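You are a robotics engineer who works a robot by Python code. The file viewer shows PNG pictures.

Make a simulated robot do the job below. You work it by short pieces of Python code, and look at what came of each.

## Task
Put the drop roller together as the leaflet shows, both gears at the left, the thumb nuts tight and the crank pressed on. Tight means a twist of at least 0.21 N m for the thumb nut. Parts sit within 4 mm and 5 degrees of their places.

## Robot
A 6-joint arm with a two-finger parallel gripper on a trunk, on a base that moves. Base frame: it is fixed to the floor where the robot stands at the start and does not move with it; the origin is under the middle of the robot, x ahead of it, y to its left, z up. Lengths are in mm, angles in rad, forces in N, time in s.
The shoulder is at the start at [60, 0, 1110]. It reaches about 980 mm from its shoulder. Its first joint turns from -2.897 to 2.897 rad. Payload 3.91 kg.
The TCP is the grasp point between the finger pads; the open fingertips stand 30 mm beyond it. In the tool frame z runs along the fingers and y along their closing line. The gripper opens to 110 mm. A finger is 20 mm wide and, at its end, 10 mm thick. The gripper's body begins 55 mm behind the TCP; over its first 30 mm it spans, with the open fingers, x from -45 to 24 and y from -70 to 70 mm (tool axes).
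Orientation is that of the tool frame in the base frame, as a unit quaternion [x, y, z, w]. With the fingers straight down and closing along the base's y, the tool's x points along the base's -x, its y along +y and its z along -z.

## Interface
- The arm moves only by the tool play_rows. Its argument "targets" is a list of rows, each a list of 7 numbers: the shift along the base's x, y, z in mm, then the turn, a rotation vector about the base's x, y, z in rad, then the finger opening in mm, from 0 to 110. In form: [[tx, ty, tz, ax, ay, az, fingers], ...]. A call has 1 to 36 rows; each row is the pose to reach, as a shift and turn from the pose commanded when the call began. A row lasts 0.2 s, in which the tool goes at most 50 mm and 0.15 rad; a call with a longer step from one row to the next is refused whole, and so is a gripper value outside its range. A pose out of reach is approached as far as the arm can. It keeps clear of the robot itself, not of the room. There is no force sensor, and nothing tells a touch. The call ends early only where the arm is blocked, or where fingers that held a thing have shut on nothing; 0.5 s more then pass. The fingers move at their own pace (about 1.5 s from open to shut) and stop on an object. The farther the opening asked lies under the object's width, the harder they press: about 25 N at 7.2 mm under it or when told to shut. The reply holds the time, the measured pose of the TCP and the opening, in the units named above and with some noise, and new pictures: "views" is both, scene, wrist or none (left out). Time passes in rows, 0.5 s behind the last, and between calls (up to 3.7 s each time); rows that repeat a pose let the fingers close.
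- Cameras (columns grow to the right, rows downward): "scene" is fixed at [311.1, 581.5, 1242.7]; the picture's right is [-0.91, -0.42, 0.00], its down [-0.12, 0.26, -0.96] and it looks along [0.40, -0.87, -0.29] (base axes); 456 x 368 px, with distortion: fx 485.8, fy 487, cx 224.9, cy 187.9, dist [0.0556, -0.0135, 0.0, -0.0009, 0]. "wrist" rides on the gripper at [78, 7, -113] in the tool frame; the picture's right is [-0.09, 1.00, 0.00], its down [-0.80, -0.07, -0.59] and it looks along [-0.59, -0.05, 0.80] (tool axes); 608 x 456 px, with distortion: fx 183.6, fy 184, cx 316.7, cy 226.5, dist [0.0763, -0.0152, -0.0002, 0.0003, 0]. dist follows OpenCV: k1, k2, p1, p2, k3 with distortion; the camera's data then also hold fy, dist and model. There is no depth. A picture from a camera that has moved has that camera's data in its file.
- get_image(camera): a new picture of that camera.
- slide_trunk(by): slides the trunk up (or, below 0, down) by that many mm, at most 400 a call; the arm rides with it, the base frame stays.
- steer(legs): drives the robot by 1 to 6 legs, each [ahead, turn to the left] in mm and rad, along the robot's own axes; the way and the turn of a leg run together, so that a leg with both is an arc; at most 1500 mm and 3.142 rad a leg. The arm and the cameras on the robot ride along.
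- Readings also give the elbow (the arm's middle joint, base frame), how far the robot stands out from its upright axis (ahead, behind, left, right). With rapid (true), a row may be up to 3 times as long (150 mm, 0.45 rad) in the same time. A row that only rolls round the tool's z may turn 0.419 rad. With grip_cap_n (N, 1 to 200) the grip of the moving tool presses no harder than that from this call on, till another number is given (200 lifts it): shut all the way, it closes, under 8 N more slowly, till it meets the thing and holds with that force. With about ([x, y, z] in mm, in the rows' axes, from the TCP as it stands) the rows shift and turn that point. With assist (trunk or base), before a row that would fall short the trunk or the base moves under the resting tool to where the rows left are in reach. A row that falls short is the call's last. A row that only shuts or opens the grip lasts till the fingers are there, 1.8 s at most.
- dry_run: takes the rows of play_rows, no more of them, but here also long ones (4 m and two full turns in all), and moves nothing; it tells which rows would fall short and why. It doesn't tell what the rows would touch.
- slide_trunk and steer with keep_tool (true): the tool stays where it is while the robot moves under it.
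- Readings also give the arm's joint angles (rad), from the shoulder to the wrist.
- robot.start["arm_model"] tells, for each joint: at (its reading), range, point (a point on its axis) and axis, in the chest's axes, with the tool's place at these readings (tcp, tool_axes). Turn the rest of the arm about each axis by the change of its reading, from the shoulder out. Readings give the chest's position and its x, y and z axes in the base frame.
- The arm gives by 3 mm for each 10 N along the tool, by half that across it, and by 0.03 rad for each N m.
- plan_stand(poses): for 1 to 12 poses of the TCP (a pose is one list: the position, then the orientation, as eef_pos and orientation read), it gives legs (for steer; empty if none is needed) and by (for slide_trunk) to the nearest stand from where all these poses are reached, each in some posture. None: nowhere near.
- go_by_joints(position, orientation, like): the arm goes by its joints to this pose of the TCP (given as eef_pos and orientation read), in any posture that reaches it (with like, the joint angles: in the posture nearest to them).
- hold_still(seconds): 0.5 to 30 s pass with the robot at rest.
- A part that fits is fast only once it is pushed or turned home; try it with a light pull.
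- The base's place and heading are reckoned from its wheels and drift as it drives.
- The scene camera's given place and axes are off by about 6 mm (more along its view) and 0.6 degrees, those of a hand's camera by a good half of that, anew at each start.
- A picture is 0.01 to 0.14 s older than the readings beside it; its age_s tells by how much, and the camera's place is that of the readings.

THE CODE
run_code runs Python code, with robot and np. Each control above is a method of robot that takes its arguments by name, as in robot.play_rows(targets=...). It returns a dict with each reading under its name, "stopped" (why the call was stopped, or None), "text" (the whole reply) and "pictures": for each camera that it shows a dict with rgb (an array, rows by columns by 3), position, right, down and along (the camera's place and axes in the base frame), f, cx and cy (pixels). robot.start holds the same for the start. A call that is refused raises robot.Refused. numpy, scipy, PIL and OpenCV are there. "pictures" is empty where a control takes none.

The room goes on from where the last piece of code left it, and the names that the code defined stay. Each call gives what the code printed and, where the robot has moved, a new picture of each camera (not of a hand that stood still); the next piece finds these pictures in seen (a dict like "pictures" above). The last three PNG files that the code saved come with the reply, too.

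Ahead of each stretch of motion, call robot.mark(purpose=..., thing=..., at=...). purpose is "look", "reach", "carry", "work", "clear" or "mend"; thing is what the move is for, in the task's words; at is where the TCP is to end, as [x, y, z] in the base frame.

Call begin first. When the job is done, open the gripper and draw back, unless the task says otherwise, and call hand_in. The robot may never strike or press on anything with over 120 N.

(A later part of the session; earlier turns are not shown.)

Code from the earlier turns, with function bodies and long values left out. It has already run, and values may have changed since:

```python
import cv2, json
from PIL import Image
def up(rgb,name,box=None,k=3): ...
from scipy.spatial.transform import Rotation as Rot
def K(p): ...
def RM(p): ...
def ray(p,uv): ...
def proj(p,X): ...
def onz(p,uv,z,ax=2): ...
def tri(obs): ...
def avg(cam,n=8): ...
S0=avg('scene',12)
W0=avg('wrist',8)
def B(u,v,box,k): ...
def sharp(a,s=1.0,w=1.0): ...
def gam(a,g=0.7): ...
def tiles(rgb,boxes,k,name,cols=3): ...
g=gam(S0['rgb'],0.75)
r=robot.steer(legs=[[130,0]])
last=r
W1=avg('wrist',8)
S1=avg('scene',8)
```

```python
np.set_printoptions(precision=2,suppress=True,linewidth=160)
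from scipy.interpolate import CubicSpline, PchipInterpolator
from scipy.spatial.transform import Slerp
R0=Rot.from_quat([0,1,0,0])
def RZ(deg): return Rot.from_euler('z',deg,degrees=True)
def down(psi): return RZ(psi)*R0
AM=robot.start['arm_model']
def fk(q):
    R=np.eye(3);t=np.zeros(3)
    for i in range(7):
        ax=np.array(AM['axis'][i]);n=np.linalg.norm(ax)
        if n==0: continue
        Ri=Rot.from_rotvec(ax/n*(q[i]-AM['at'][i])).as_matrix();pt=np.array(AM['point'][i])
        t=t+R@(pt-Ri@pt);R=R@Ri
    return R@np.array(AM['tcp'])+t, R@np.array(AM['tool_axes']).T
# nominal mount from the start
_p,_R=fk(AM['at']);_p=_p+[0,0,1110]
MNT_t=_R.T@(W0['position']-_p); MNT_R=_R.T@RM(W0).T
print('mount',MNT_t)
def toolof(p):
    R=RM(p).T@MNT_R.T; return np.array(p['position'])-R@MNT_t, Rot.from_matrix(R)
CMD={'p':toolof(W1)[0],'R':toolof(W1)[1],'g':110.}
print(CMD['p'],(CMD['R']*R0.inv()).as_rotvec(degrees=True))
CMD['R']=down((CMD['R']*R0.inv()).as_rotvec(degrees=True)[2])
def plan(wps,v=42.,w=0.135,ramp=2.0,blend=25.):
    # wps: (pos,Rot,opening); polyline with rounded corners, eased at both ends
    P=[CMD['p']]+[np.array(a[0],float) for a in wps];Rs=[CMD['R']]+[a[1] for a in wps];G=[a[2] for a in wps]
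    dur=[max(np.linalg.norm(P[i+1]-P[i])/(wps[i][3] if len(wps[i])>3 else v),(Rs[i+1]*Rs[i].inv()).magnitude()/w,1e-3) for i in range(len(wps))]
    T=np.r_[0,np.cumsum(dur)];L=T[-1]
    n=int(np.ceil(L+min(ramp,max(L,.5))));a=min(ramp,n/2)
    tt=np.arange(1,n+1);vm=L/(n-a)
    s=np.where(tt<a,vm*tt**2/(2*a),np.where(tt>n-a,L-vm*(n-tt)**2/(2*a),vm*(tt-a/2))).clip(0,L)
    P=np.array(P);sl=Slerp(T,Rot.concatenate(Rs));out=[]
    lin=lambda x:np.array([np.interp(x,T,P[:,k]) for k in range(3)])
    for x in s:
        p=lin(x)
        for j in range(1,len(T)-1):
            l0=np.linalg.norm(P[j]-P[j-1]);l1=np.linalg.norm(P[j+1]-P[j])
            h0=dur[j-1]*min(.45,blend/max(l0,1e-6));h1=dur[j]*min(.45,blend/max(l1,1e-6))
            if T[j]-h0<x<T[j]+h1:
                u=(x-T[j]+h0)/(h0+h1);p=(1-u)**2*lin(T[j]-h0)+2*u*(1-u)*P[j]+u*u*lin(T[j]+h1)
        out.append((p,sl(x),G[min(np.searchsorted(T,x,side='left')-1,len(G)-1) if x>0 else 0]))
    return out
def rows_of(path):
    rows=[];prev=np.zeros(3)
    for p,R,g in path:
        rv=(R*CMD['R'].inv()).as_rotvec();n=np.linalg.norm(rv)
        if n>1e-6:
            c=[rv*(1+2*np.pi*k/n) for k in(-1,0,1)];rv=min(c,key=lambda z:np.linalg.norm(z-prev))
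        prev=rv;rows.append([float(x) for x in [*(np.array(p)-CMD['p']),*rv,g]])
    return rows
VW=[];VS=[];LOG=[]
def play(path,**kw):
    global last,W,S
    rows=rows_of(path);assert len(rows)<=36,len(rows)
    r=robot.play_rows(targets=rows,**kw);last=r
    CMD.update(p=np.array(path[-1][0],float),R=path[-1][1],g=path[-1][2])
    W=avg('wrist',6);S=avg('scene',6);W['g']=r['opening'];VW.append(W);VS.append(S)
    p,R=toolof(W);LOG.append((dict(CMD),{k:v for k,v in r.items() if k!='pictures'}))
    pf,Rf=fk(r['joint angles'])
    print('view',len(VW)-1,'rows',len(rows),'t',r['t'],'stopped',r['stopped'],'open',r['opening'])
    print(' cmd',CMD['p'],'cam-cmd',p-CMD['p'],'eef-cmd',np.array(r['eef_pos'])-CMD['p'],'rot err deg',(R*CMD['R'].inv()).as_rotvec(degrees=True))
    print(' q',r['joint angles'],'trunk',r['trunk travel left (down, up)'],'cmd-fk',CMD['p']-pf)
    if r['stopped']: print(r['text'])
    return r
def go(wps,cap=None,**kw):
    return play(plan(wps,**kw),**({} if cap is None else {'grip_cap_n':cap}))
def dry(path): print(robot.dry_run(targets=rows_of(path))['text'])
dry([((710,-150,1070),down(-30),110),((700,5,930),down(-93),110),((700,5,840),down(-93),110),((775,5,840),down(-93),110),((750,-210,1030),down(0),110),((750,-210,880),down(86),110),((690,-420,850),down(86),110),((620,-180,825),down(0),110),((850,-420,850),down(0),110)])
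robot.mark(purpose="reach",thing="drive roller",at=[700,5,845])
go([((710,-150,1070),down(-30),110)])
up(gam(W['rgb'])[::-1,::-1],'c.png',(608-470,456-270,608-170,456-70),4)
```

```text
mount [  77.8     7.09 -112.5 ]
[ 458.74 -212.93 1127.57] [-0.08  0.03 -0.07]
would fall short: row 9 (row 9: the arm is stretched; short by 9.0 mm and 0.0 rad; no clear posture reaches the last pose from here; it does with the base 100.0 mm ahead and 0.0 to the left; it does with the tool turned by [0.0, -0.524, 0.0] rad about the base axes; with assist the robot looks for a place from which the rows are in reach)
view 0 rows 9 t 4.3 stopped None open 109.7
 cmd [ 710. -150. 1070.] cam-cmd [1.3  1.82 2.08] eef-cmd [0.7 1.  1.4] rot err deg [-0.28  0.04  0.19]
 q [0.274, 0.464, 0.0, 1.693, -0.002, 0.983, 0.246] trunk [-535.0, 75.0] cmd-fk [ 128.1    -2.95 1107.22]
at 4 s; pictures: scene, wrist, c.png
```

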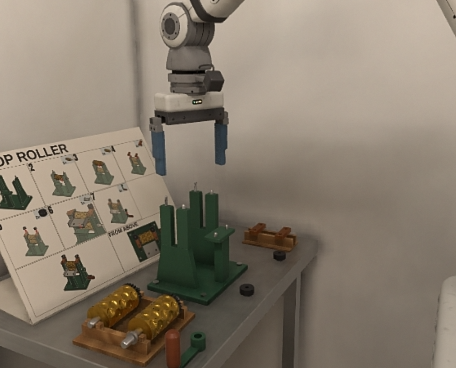

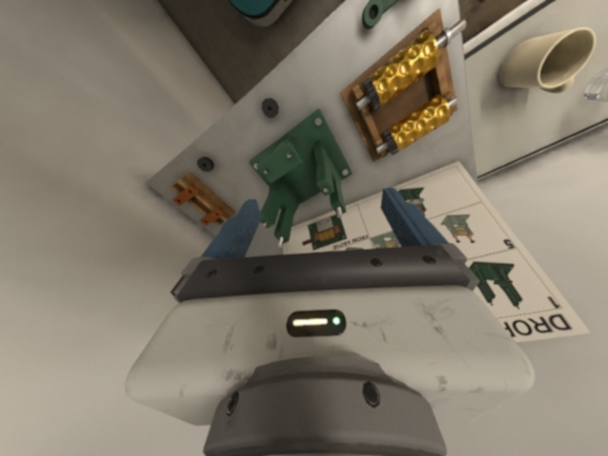

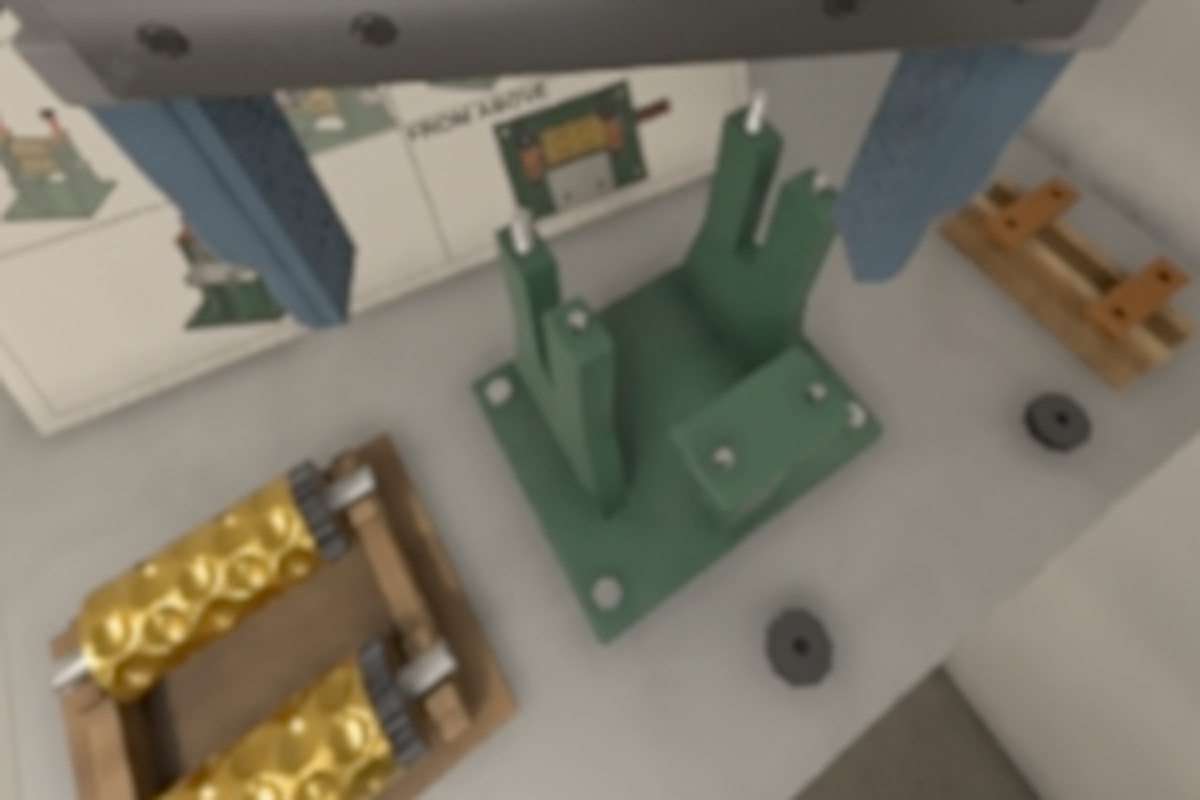

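```python
def ortho(p,z,xr,yr,k=1.,name=None,grid=50,g=0.75):
    xs=np.arange(xr[1],xr[0],-1/k);ys=np.arange(yr[1],yr[0],-1/k)
    X,Y=np.meshgrid(xs,ys,indexing='ij');P=np.stack([X.ravel(),Y.ravel(),np.full(X.size,z)],1)
    uv=proj(p,P).reshape(*X.shape,2).astype(np.float32)
    c=(P-p['position'])@RM(p).T; bad=((c[:,2]<=0)|(np.hypot(c[:,0],c[:,1])>2.0*c[:,2])).reshape(X.shape)
    o=cv2.remap(gam(p['rgb'],g),uv[...,0],uv[...,1],cv2.INTER_CUBIC);o[bad]=0
    if grid:
        for x in np.arange(np.ceil(xr[0]/grid)*grid,xr[1],grid):
            i=int(round((xr[1]-x)*k));cv2.line(o,(0,i),(10,i),(255,0,0));cv2.putText(o,str(int(x)),(12,i+4),0,.4,(255,0,0))
        for y in np.arange(np.ceil(yr[0]/grid)*grid,yr[1],grid):
            i=int(round((yr[1]-y)*k));cv2.line(o,(i,0),(i,10),(255,0,0));cv2.putText(o,str(int(y)),(i-15,22),0,.4,(255,0,0))
    if name: Image.fromarray(o).save(name)
    return o
Image.fromarray(np.vstack([ortho(p,790,(550,1000),(-560,150),1.2) for p in (S1,W1,VW[0])])).save('a.png')
```

```text
at 4 s; pictures: a.png
```

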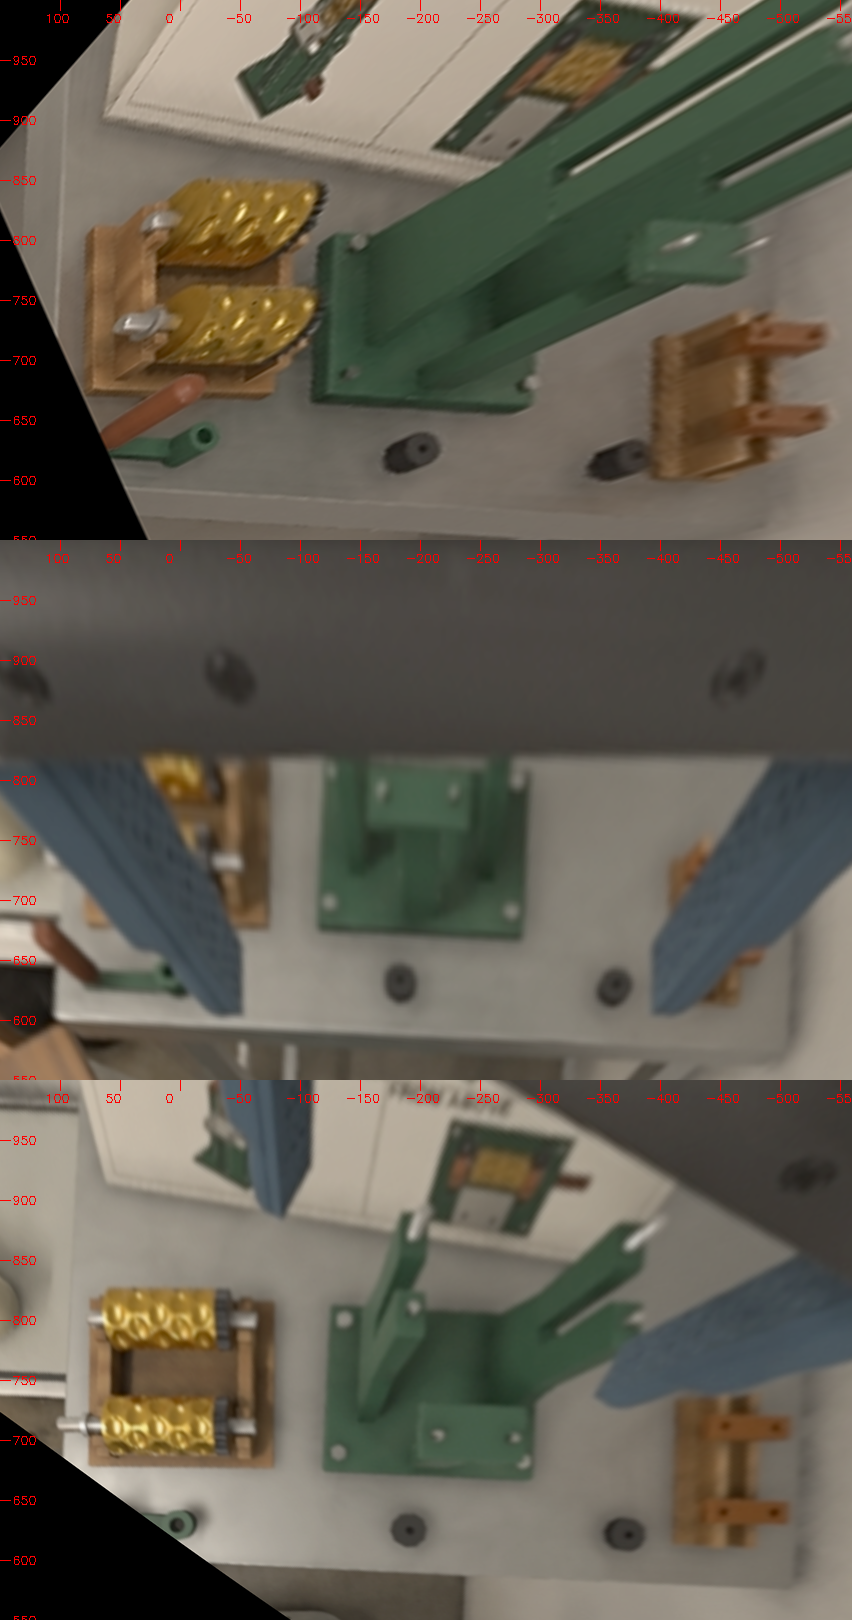

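```python
def zoom(p,box,k,name=None,pts=None,lines=None,g=0.75,sh=0.0,tick=10):
    a=p['rgb']
    if sh: a=sharp(a,1.0,sh)
    a=gam(a,g)[box[1]:box[3],box[0]:box[2]]
    o=cv2.resize(np.ascontiguousarray(a),None,fx=k,fy=k,interpolation=cv2.INTER_CUBIC)
    f=lambda uv:(int(round(((uv[0]-box[0]+.5)*k-.5)*16)),int(round(((uv[1]-box[1]+.5)*k-.5)*16)))
    if lines is not None:
        for L in lines:
            uv=proj(p,L)
            for i in range(len(uv)-1): cv2.line(o,f(uv[i]),f(uv[i+1]),(255,0,255),1,cv2.LINE_AA,4)
    if pts is not None:
        for uv in pts: cv2.circle(o,f(uv),3*16,(255,0,0),1,cv2.LINE_AA,4)
    if name: Image.fromarray(o).save(name)
    return o
zoom(VW[0],(240,90,360,250),8,'a.png',sh=.7)
zoom(VW[0],(330,0,480,170),8,'b.png',sh=.7)
zoom(S1,(135,172,295,312),8,'c.png')
```

```text
at 4 s; pictures: a.png, b.png, c.png
```

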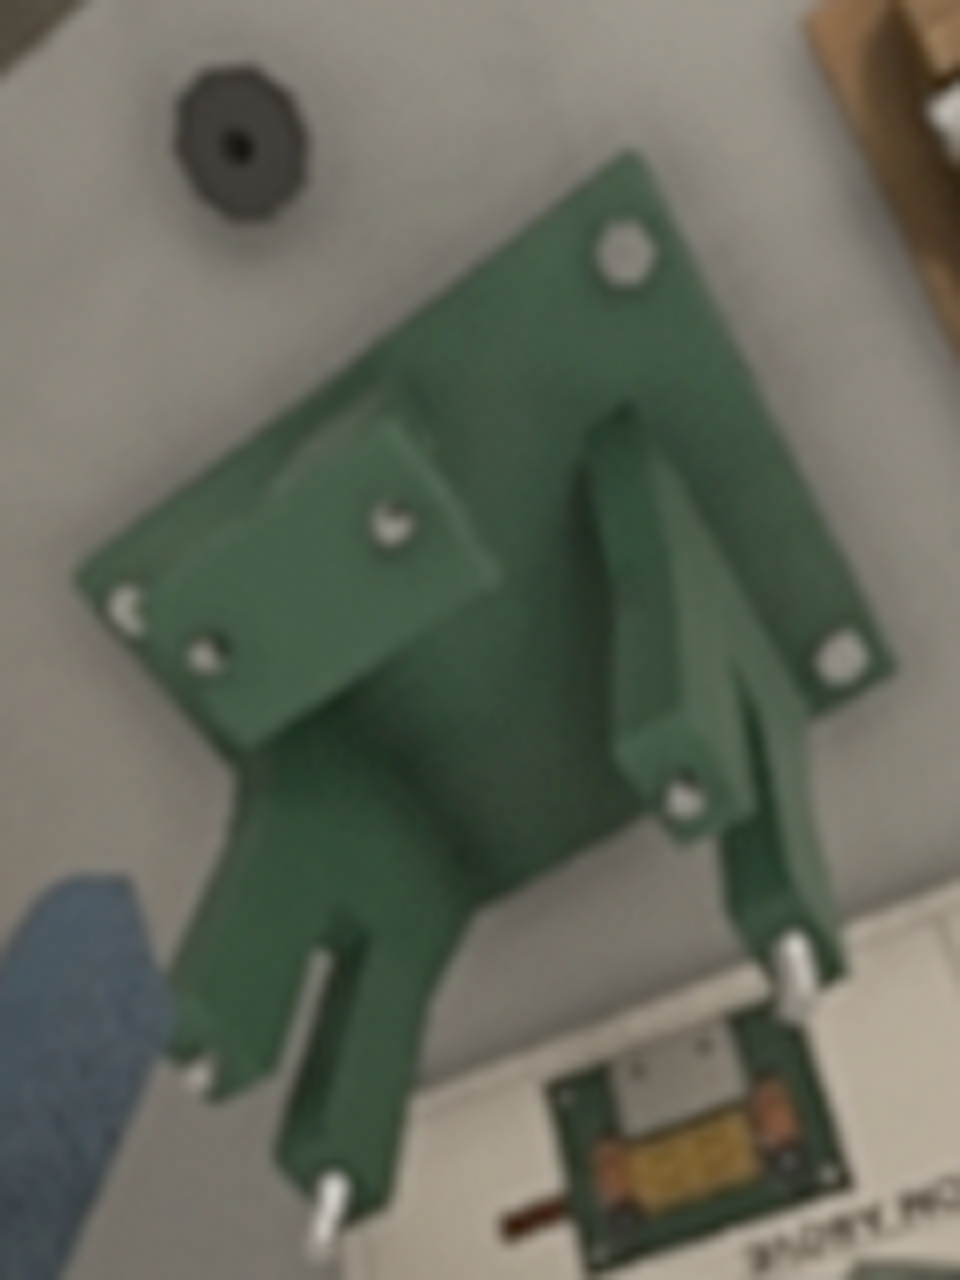

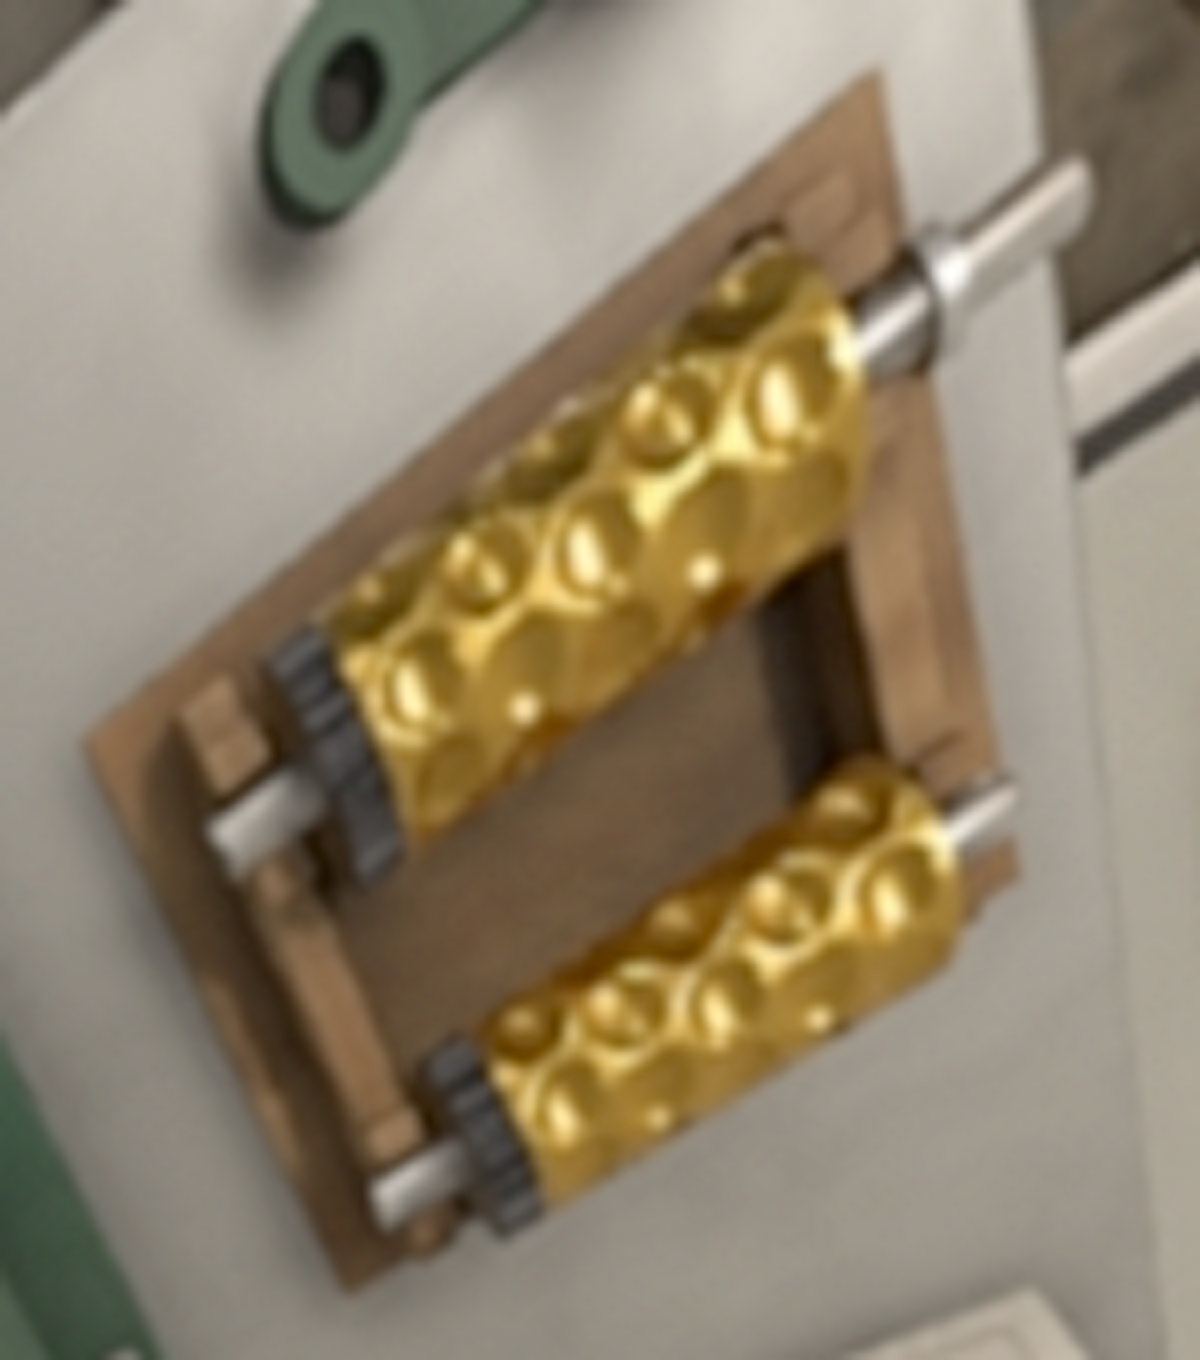

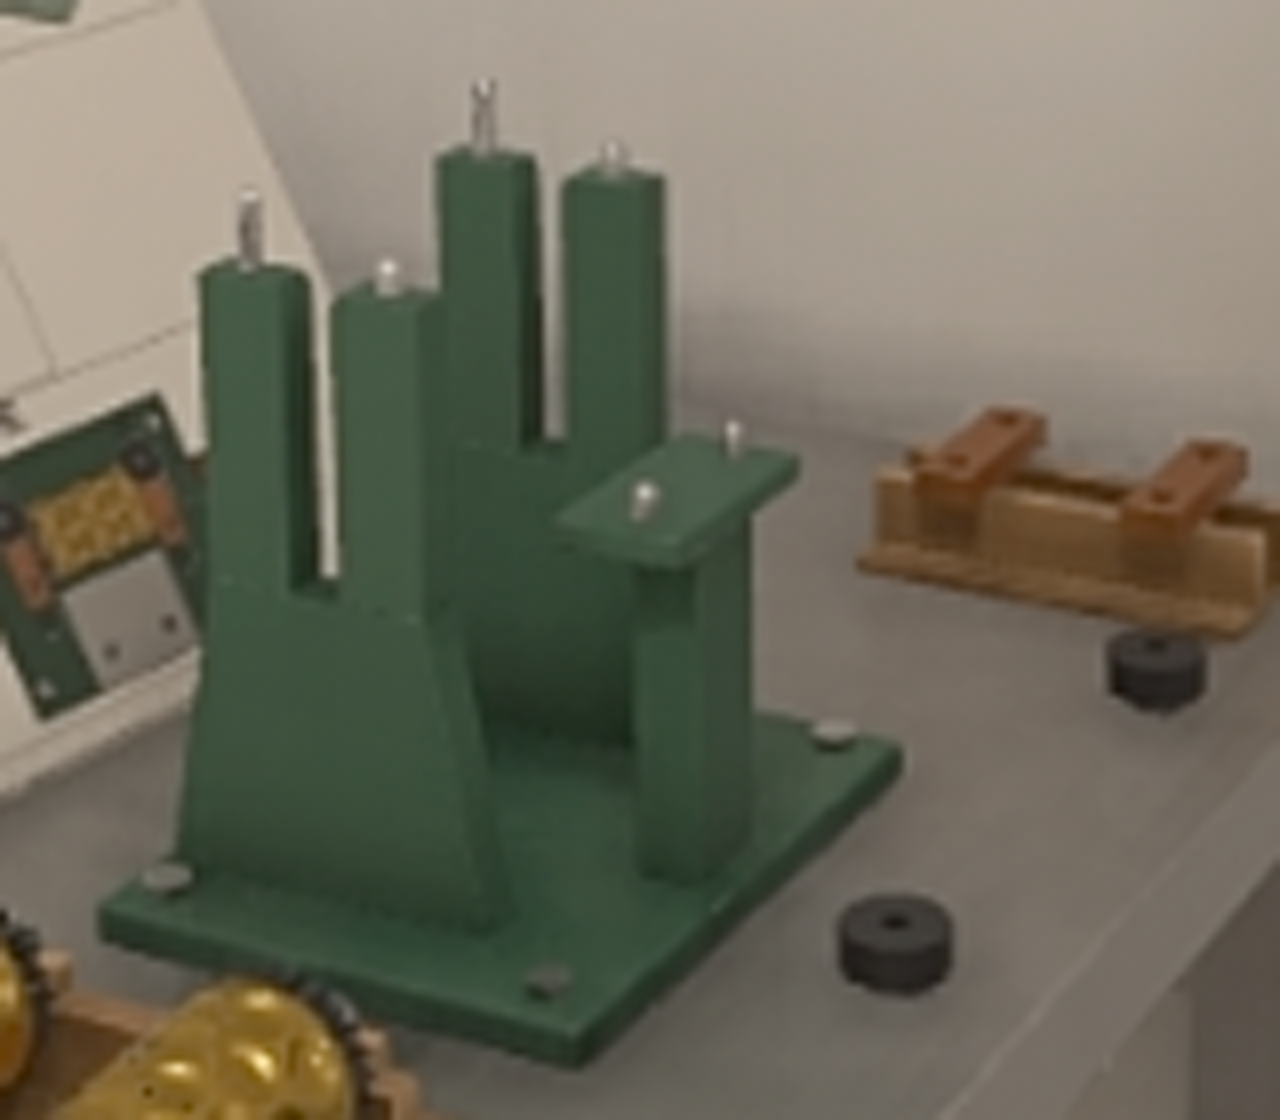

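```python
OBS=[]  # (view key, point name, uv, sigma)
def add(key,box,k,d,sig=0.4):
    for n,(u,v) in d.items(): OBS.append((key,n,np.array(B(u,v,box,k)),sig))
add(0,(240,90),8,dict(nut1=(238,147),bNL=(626,253),bFL=(841,658),cNL=(633,146),cFL=(897,672),cNR=(72,578),tpL=(392,528),tpR=(204,657),pinL=(685,801),pinR=(199,1080),studL=(800,1008),studLb=(792,945),studR=(322,1245),studRb=(334,1185)))
add(0,(330,0),8,dict(hub=(349,95),kNL=(878,68),kFL=(1021,877),kNR=(82,745),kFR=(347,1297),d_long=(1085,185),i_plain=(1012,795)))
add('S',(135,172),8,dict(nut1=(897,921),nut2=(1157,646),bNL=(546,977),bFL=(168,876),bNR=(833,732),cNL=(580,1035),cFL=(98,910),cNR=(903,745),tpL=(646,486),tpR=(734,424),pinL=(388,262),pinR=(613,144),studL=(249,191),studLb=(250,264),studR=(483,79),studRb=(484,150),capAL=(958,464),capAR=(1008,419),capBL=(1161,497),capBR=(1210,454)))
add('S',(60,160),5,dict(hub=(689,879),kNL=(424,1015),kFL=(64,905),kNR=(677,767),d_long=(318,925),i_plain=(152,823)))
def addflip(key,box,k,d,sig=0.4):
    for n,(u,v) in d.items():
        a=B(u,v,box,k);OBS.append((key,n,np.array([607-a[0],455-a[1]]),sig))
addflip(0,(608-470,456-270),4,dict(nut2=(1063,418),capAL=(1010,224),capAR=(1056,194),capBL=(1119,314),capBR=(1166,277)))
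addflip('W1',(608-450,456-280),5,dict(nut1=(583,386),nut2=(904,366),bNL=(479,297),bNR=(734,288),bFL=(485,160),tpL=(550,170),tpR=(643,168),kNR=(389,328),kNL=(108,346),cNL=(461,320),cNR=(755,310),hub=(222,407)))
def rawview(key): return S1 if key=='S' else W1 if key=='W1' else VW[key]
for n in sorted({o[1] for o in OBS}):
    ob=[(rawview(o[0]),o[2]) for o in OBS if o[1]==n]
    if len(ob)>1: print(n,*tri(ob))
for u,v in [(222,850),(1085,185),(380,1210),(1012,795)]: print(onz(VW[0],B(u,v,(330,0),8),828))
```

```text
bFL [ 791.92 -131.97  803.82] [[0.7, -2.3], [-2.2, -2.0], [-1.4, -0.8]]
bNL [ 687.22 -128.83  800.94] [[0.3, -1.5], [-1.9, -1.4], [-0.9, -1.0]]
bNR [ 677.62 -273.66  801.87] [[-1.7, -1.4], [-0.2, -1.6]]
cFL [ 808.91 -127.57  790.2 ] [[-1.4, -1.1], [-1.9, -0.6]]
cNL [ 673.38 -117.53  796.16] [[0.3, -0.8], [-2.2, -1.9], [-0.6, -1.6]]
cNR [ 665.65 -287.22  795.54] [[0.1, -1.6], [-2.8, -1.8], [-1.1, -1.5]]
capAL [ 706.56 -438.71  808.46] [[-1.2, 0.3], [-1.4, -0.3]]
capAR [ 705.22 -478.48  809.19] [[-1.0, 0.3], [-1.3, -0.2]]
capBL [ 639.11 -433.86  811.42] [[-0.5, 0.2], [-0.7, -0.1]]
capBR [ 638.17 -477.12  809.44] [[-0.5, 0.2], [-0.8, -0.1]]
d_long [706.33  84.65 820.56] [[-2.0, -1.5], [-2.1, -0.7]]
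hub [628.55   0.07 805.79] [[0.5, -2.5], [-1.4, -0.6], [-0.9, -0.4]]
i_plain [786.09  61.09 820.29] [[-1.8, -1.2], [-1.9, -0.9]]
kFL [813.79  72.99 791.21] [[-1.8, -1.2], [-2.1, -1.1]]
kNL [677.86  74.84 793.77] [[-0.2, -1.0], [-2.2, -1.5], [-0.4, -1.0]]
kNR [676.08 -76.75 792.4 ] [[0.1, -1.5], [-2.2, -1.4], [-0.8, -1.0]]
nut1 [ 624.06 -186.54  800.83] [[0.3, -1.8], [-2.0, -1.2], [-1.1, -1.0]]
nut2 [ 620.14 -362.49  801.07] [[-2.3, -1.5], [0.6, -1.8], [-1.5, -1.2]]
pinL [ 739.55 -156.83  955.94] [[-1.8, -1.2], [-1.5, -0.4]]
pinR [ 736.18 -266.9   953.62] [[-1.7, -0.8], [-1.4, -0.1]]
studL [ 777.93 -158.85  968.07] [[-1.9, -1.6], [-1.7, -0.8]]
studLb [ 776.95 -157.49  950.3 ] [[-1.5, -1.2], [-1.4, -0.6]]
studR [ 773.19 -265.68  967.28] [[-1.8, -1.1], [-1.5, -0.3]]
studRb [ 773.81 -267.04  947.63] [[-1.6, -0.9], [-1.4, -0.3]]
tpL [ 686.49 -180.2   904.02] [[0.4, -2.2], [-2.1, -1.9], [-1.3, -1.3]]
tpR [ 684.39 -225.43  903.88] [[0.4, -2.0], [-2.0, -1.8], [-1.2, -1.2]]
[705.12 -65.62 828.  ]
[708.01  82.59 828.  ]
[786.15 -66.65 828.  ]
[786.36  59.44 828.  ]
at 4 s; pictures: none, as the robot has not moved
```

```python
robot.mark(purpose="reach",thing="lower roller with the long shaft",at=[706,0,838])
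go([((705,0,925),down(-90.5),74)])
zoom(W,(190,60,450,260),5,'a.png',sh=.7)
zoom(S,(60,172,295,368),5,'b.png')
```

```text
view 1 rows 10 t 6.8 stopped None open 73.7
 cmd [705.   0. 925.] cam-cmd [2.42 0.8  3.19] eef-cmd [1.2 1.8 2.4] rot err deg [-0.19  0.26 -0.01]
 q [-0.007, 0.639, 0.0, 1.873, -0.003, 0.634, 1.59] trunk [-535.0, 75.0] cmd-fk [ 128.64   -3.23 1108.07]
at 7 s; pictures: scene, wrist, a.png, b.png
```

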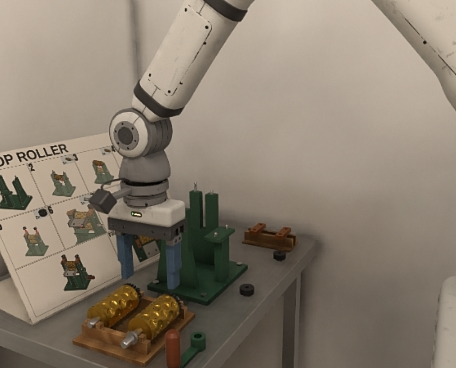

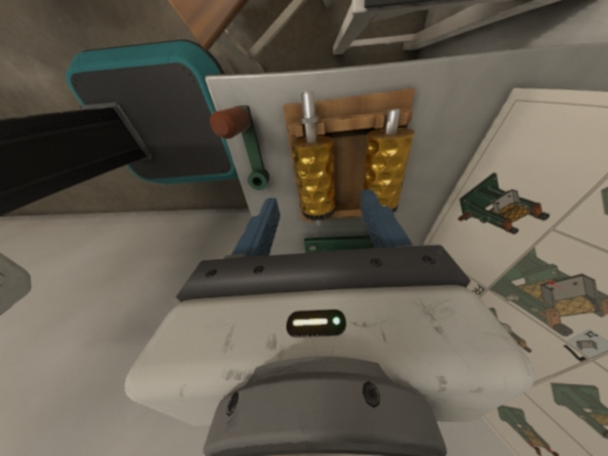

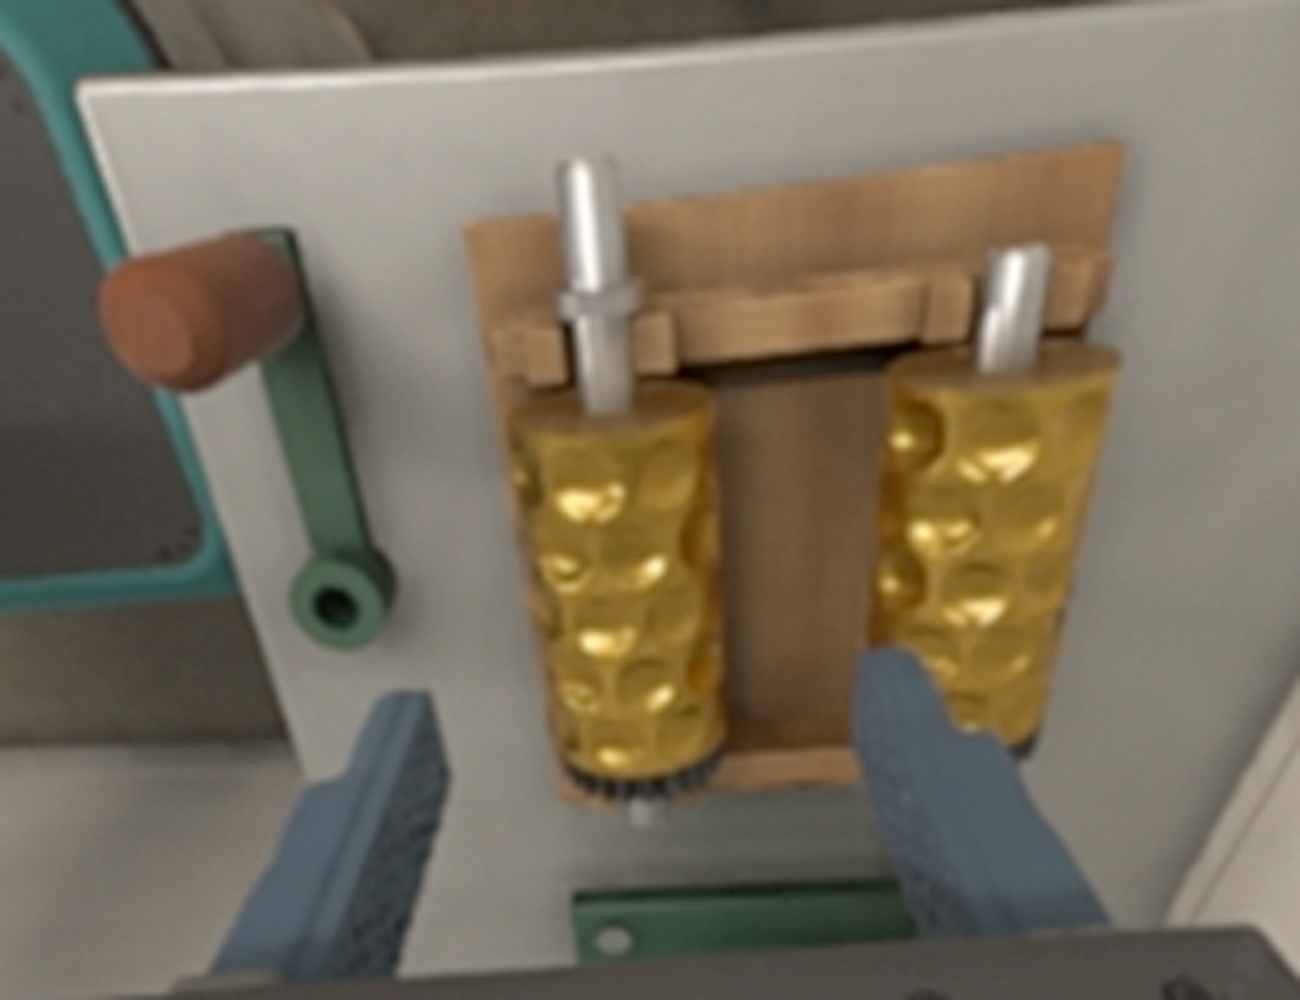

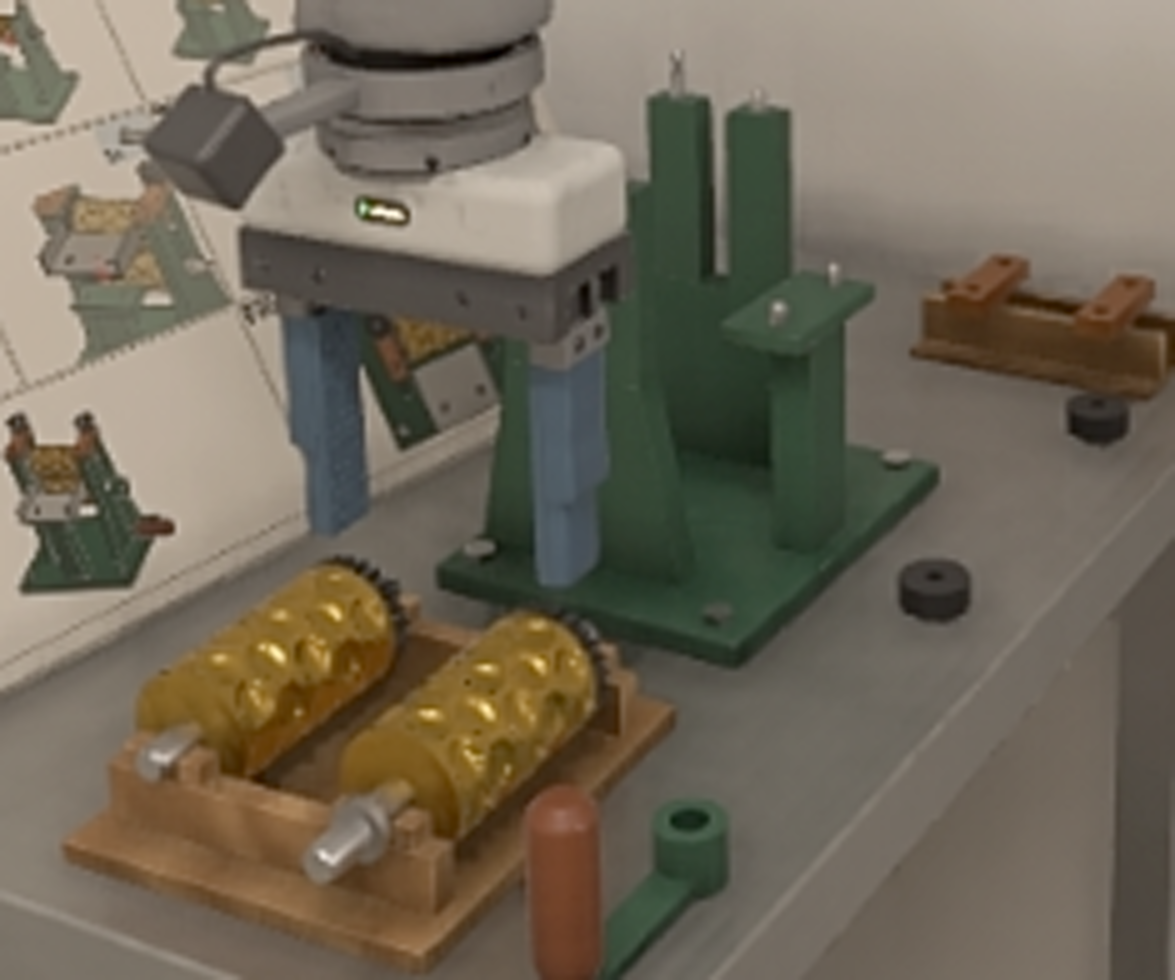

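```python
import time
add(1,(190,60),5,dict(hub=(336,604),kNL=(466,224),kFL=(1125,141),kNR=(564,804),bNL=(614,939),cNL=(573,906),d_long=(587,160),i_plain=(1018,248)))
def virt(p,target,upv,fov,n,name,g=.75,sh=.8):
    o=np.array(p['position']);a=np.array(target)-o;a/=np.linalg.norm(a);r=np.cross(a,upv);r/=np.linalg.norm(r);d=np.cross(a,r)
    t=np.linspace(-1,1,n)*np.tan(np.radians(fov/2));U,V=np.meshgrid(t,t)
    P=o+100*(a+U.reshape(-1,1)*r+V.reshape(-1,1)*d);uv=proj(p,P).reshape(n,n,2).astype(np.float32)
    im=cv2.remap(gam(sharp(p['rgb'],1,sh),g),uv[...,0],uv[...,1],cv2.INTER_CUBIC)
    if name: Image.fromarray(im).save(name)
    return im
o,d=ray(VW[1],(525,250));virt(VW[1],o+100*d,(0,0,1),44,1200,'a.png')
Image.fromarray(np.vstack([zoom(p,(195,175,445,290),5,sh=.5) for p in (VW[0],VW[1])])).save('b.png')
Image.fromarray(np.hstack([zoom(VS[1],(95,195,195,300),7),zoom(VS[0],(140,85,240,190),7)])).save('c.png')
```

```text
at 7 s; pictures: a.png, b.png, c.png
```

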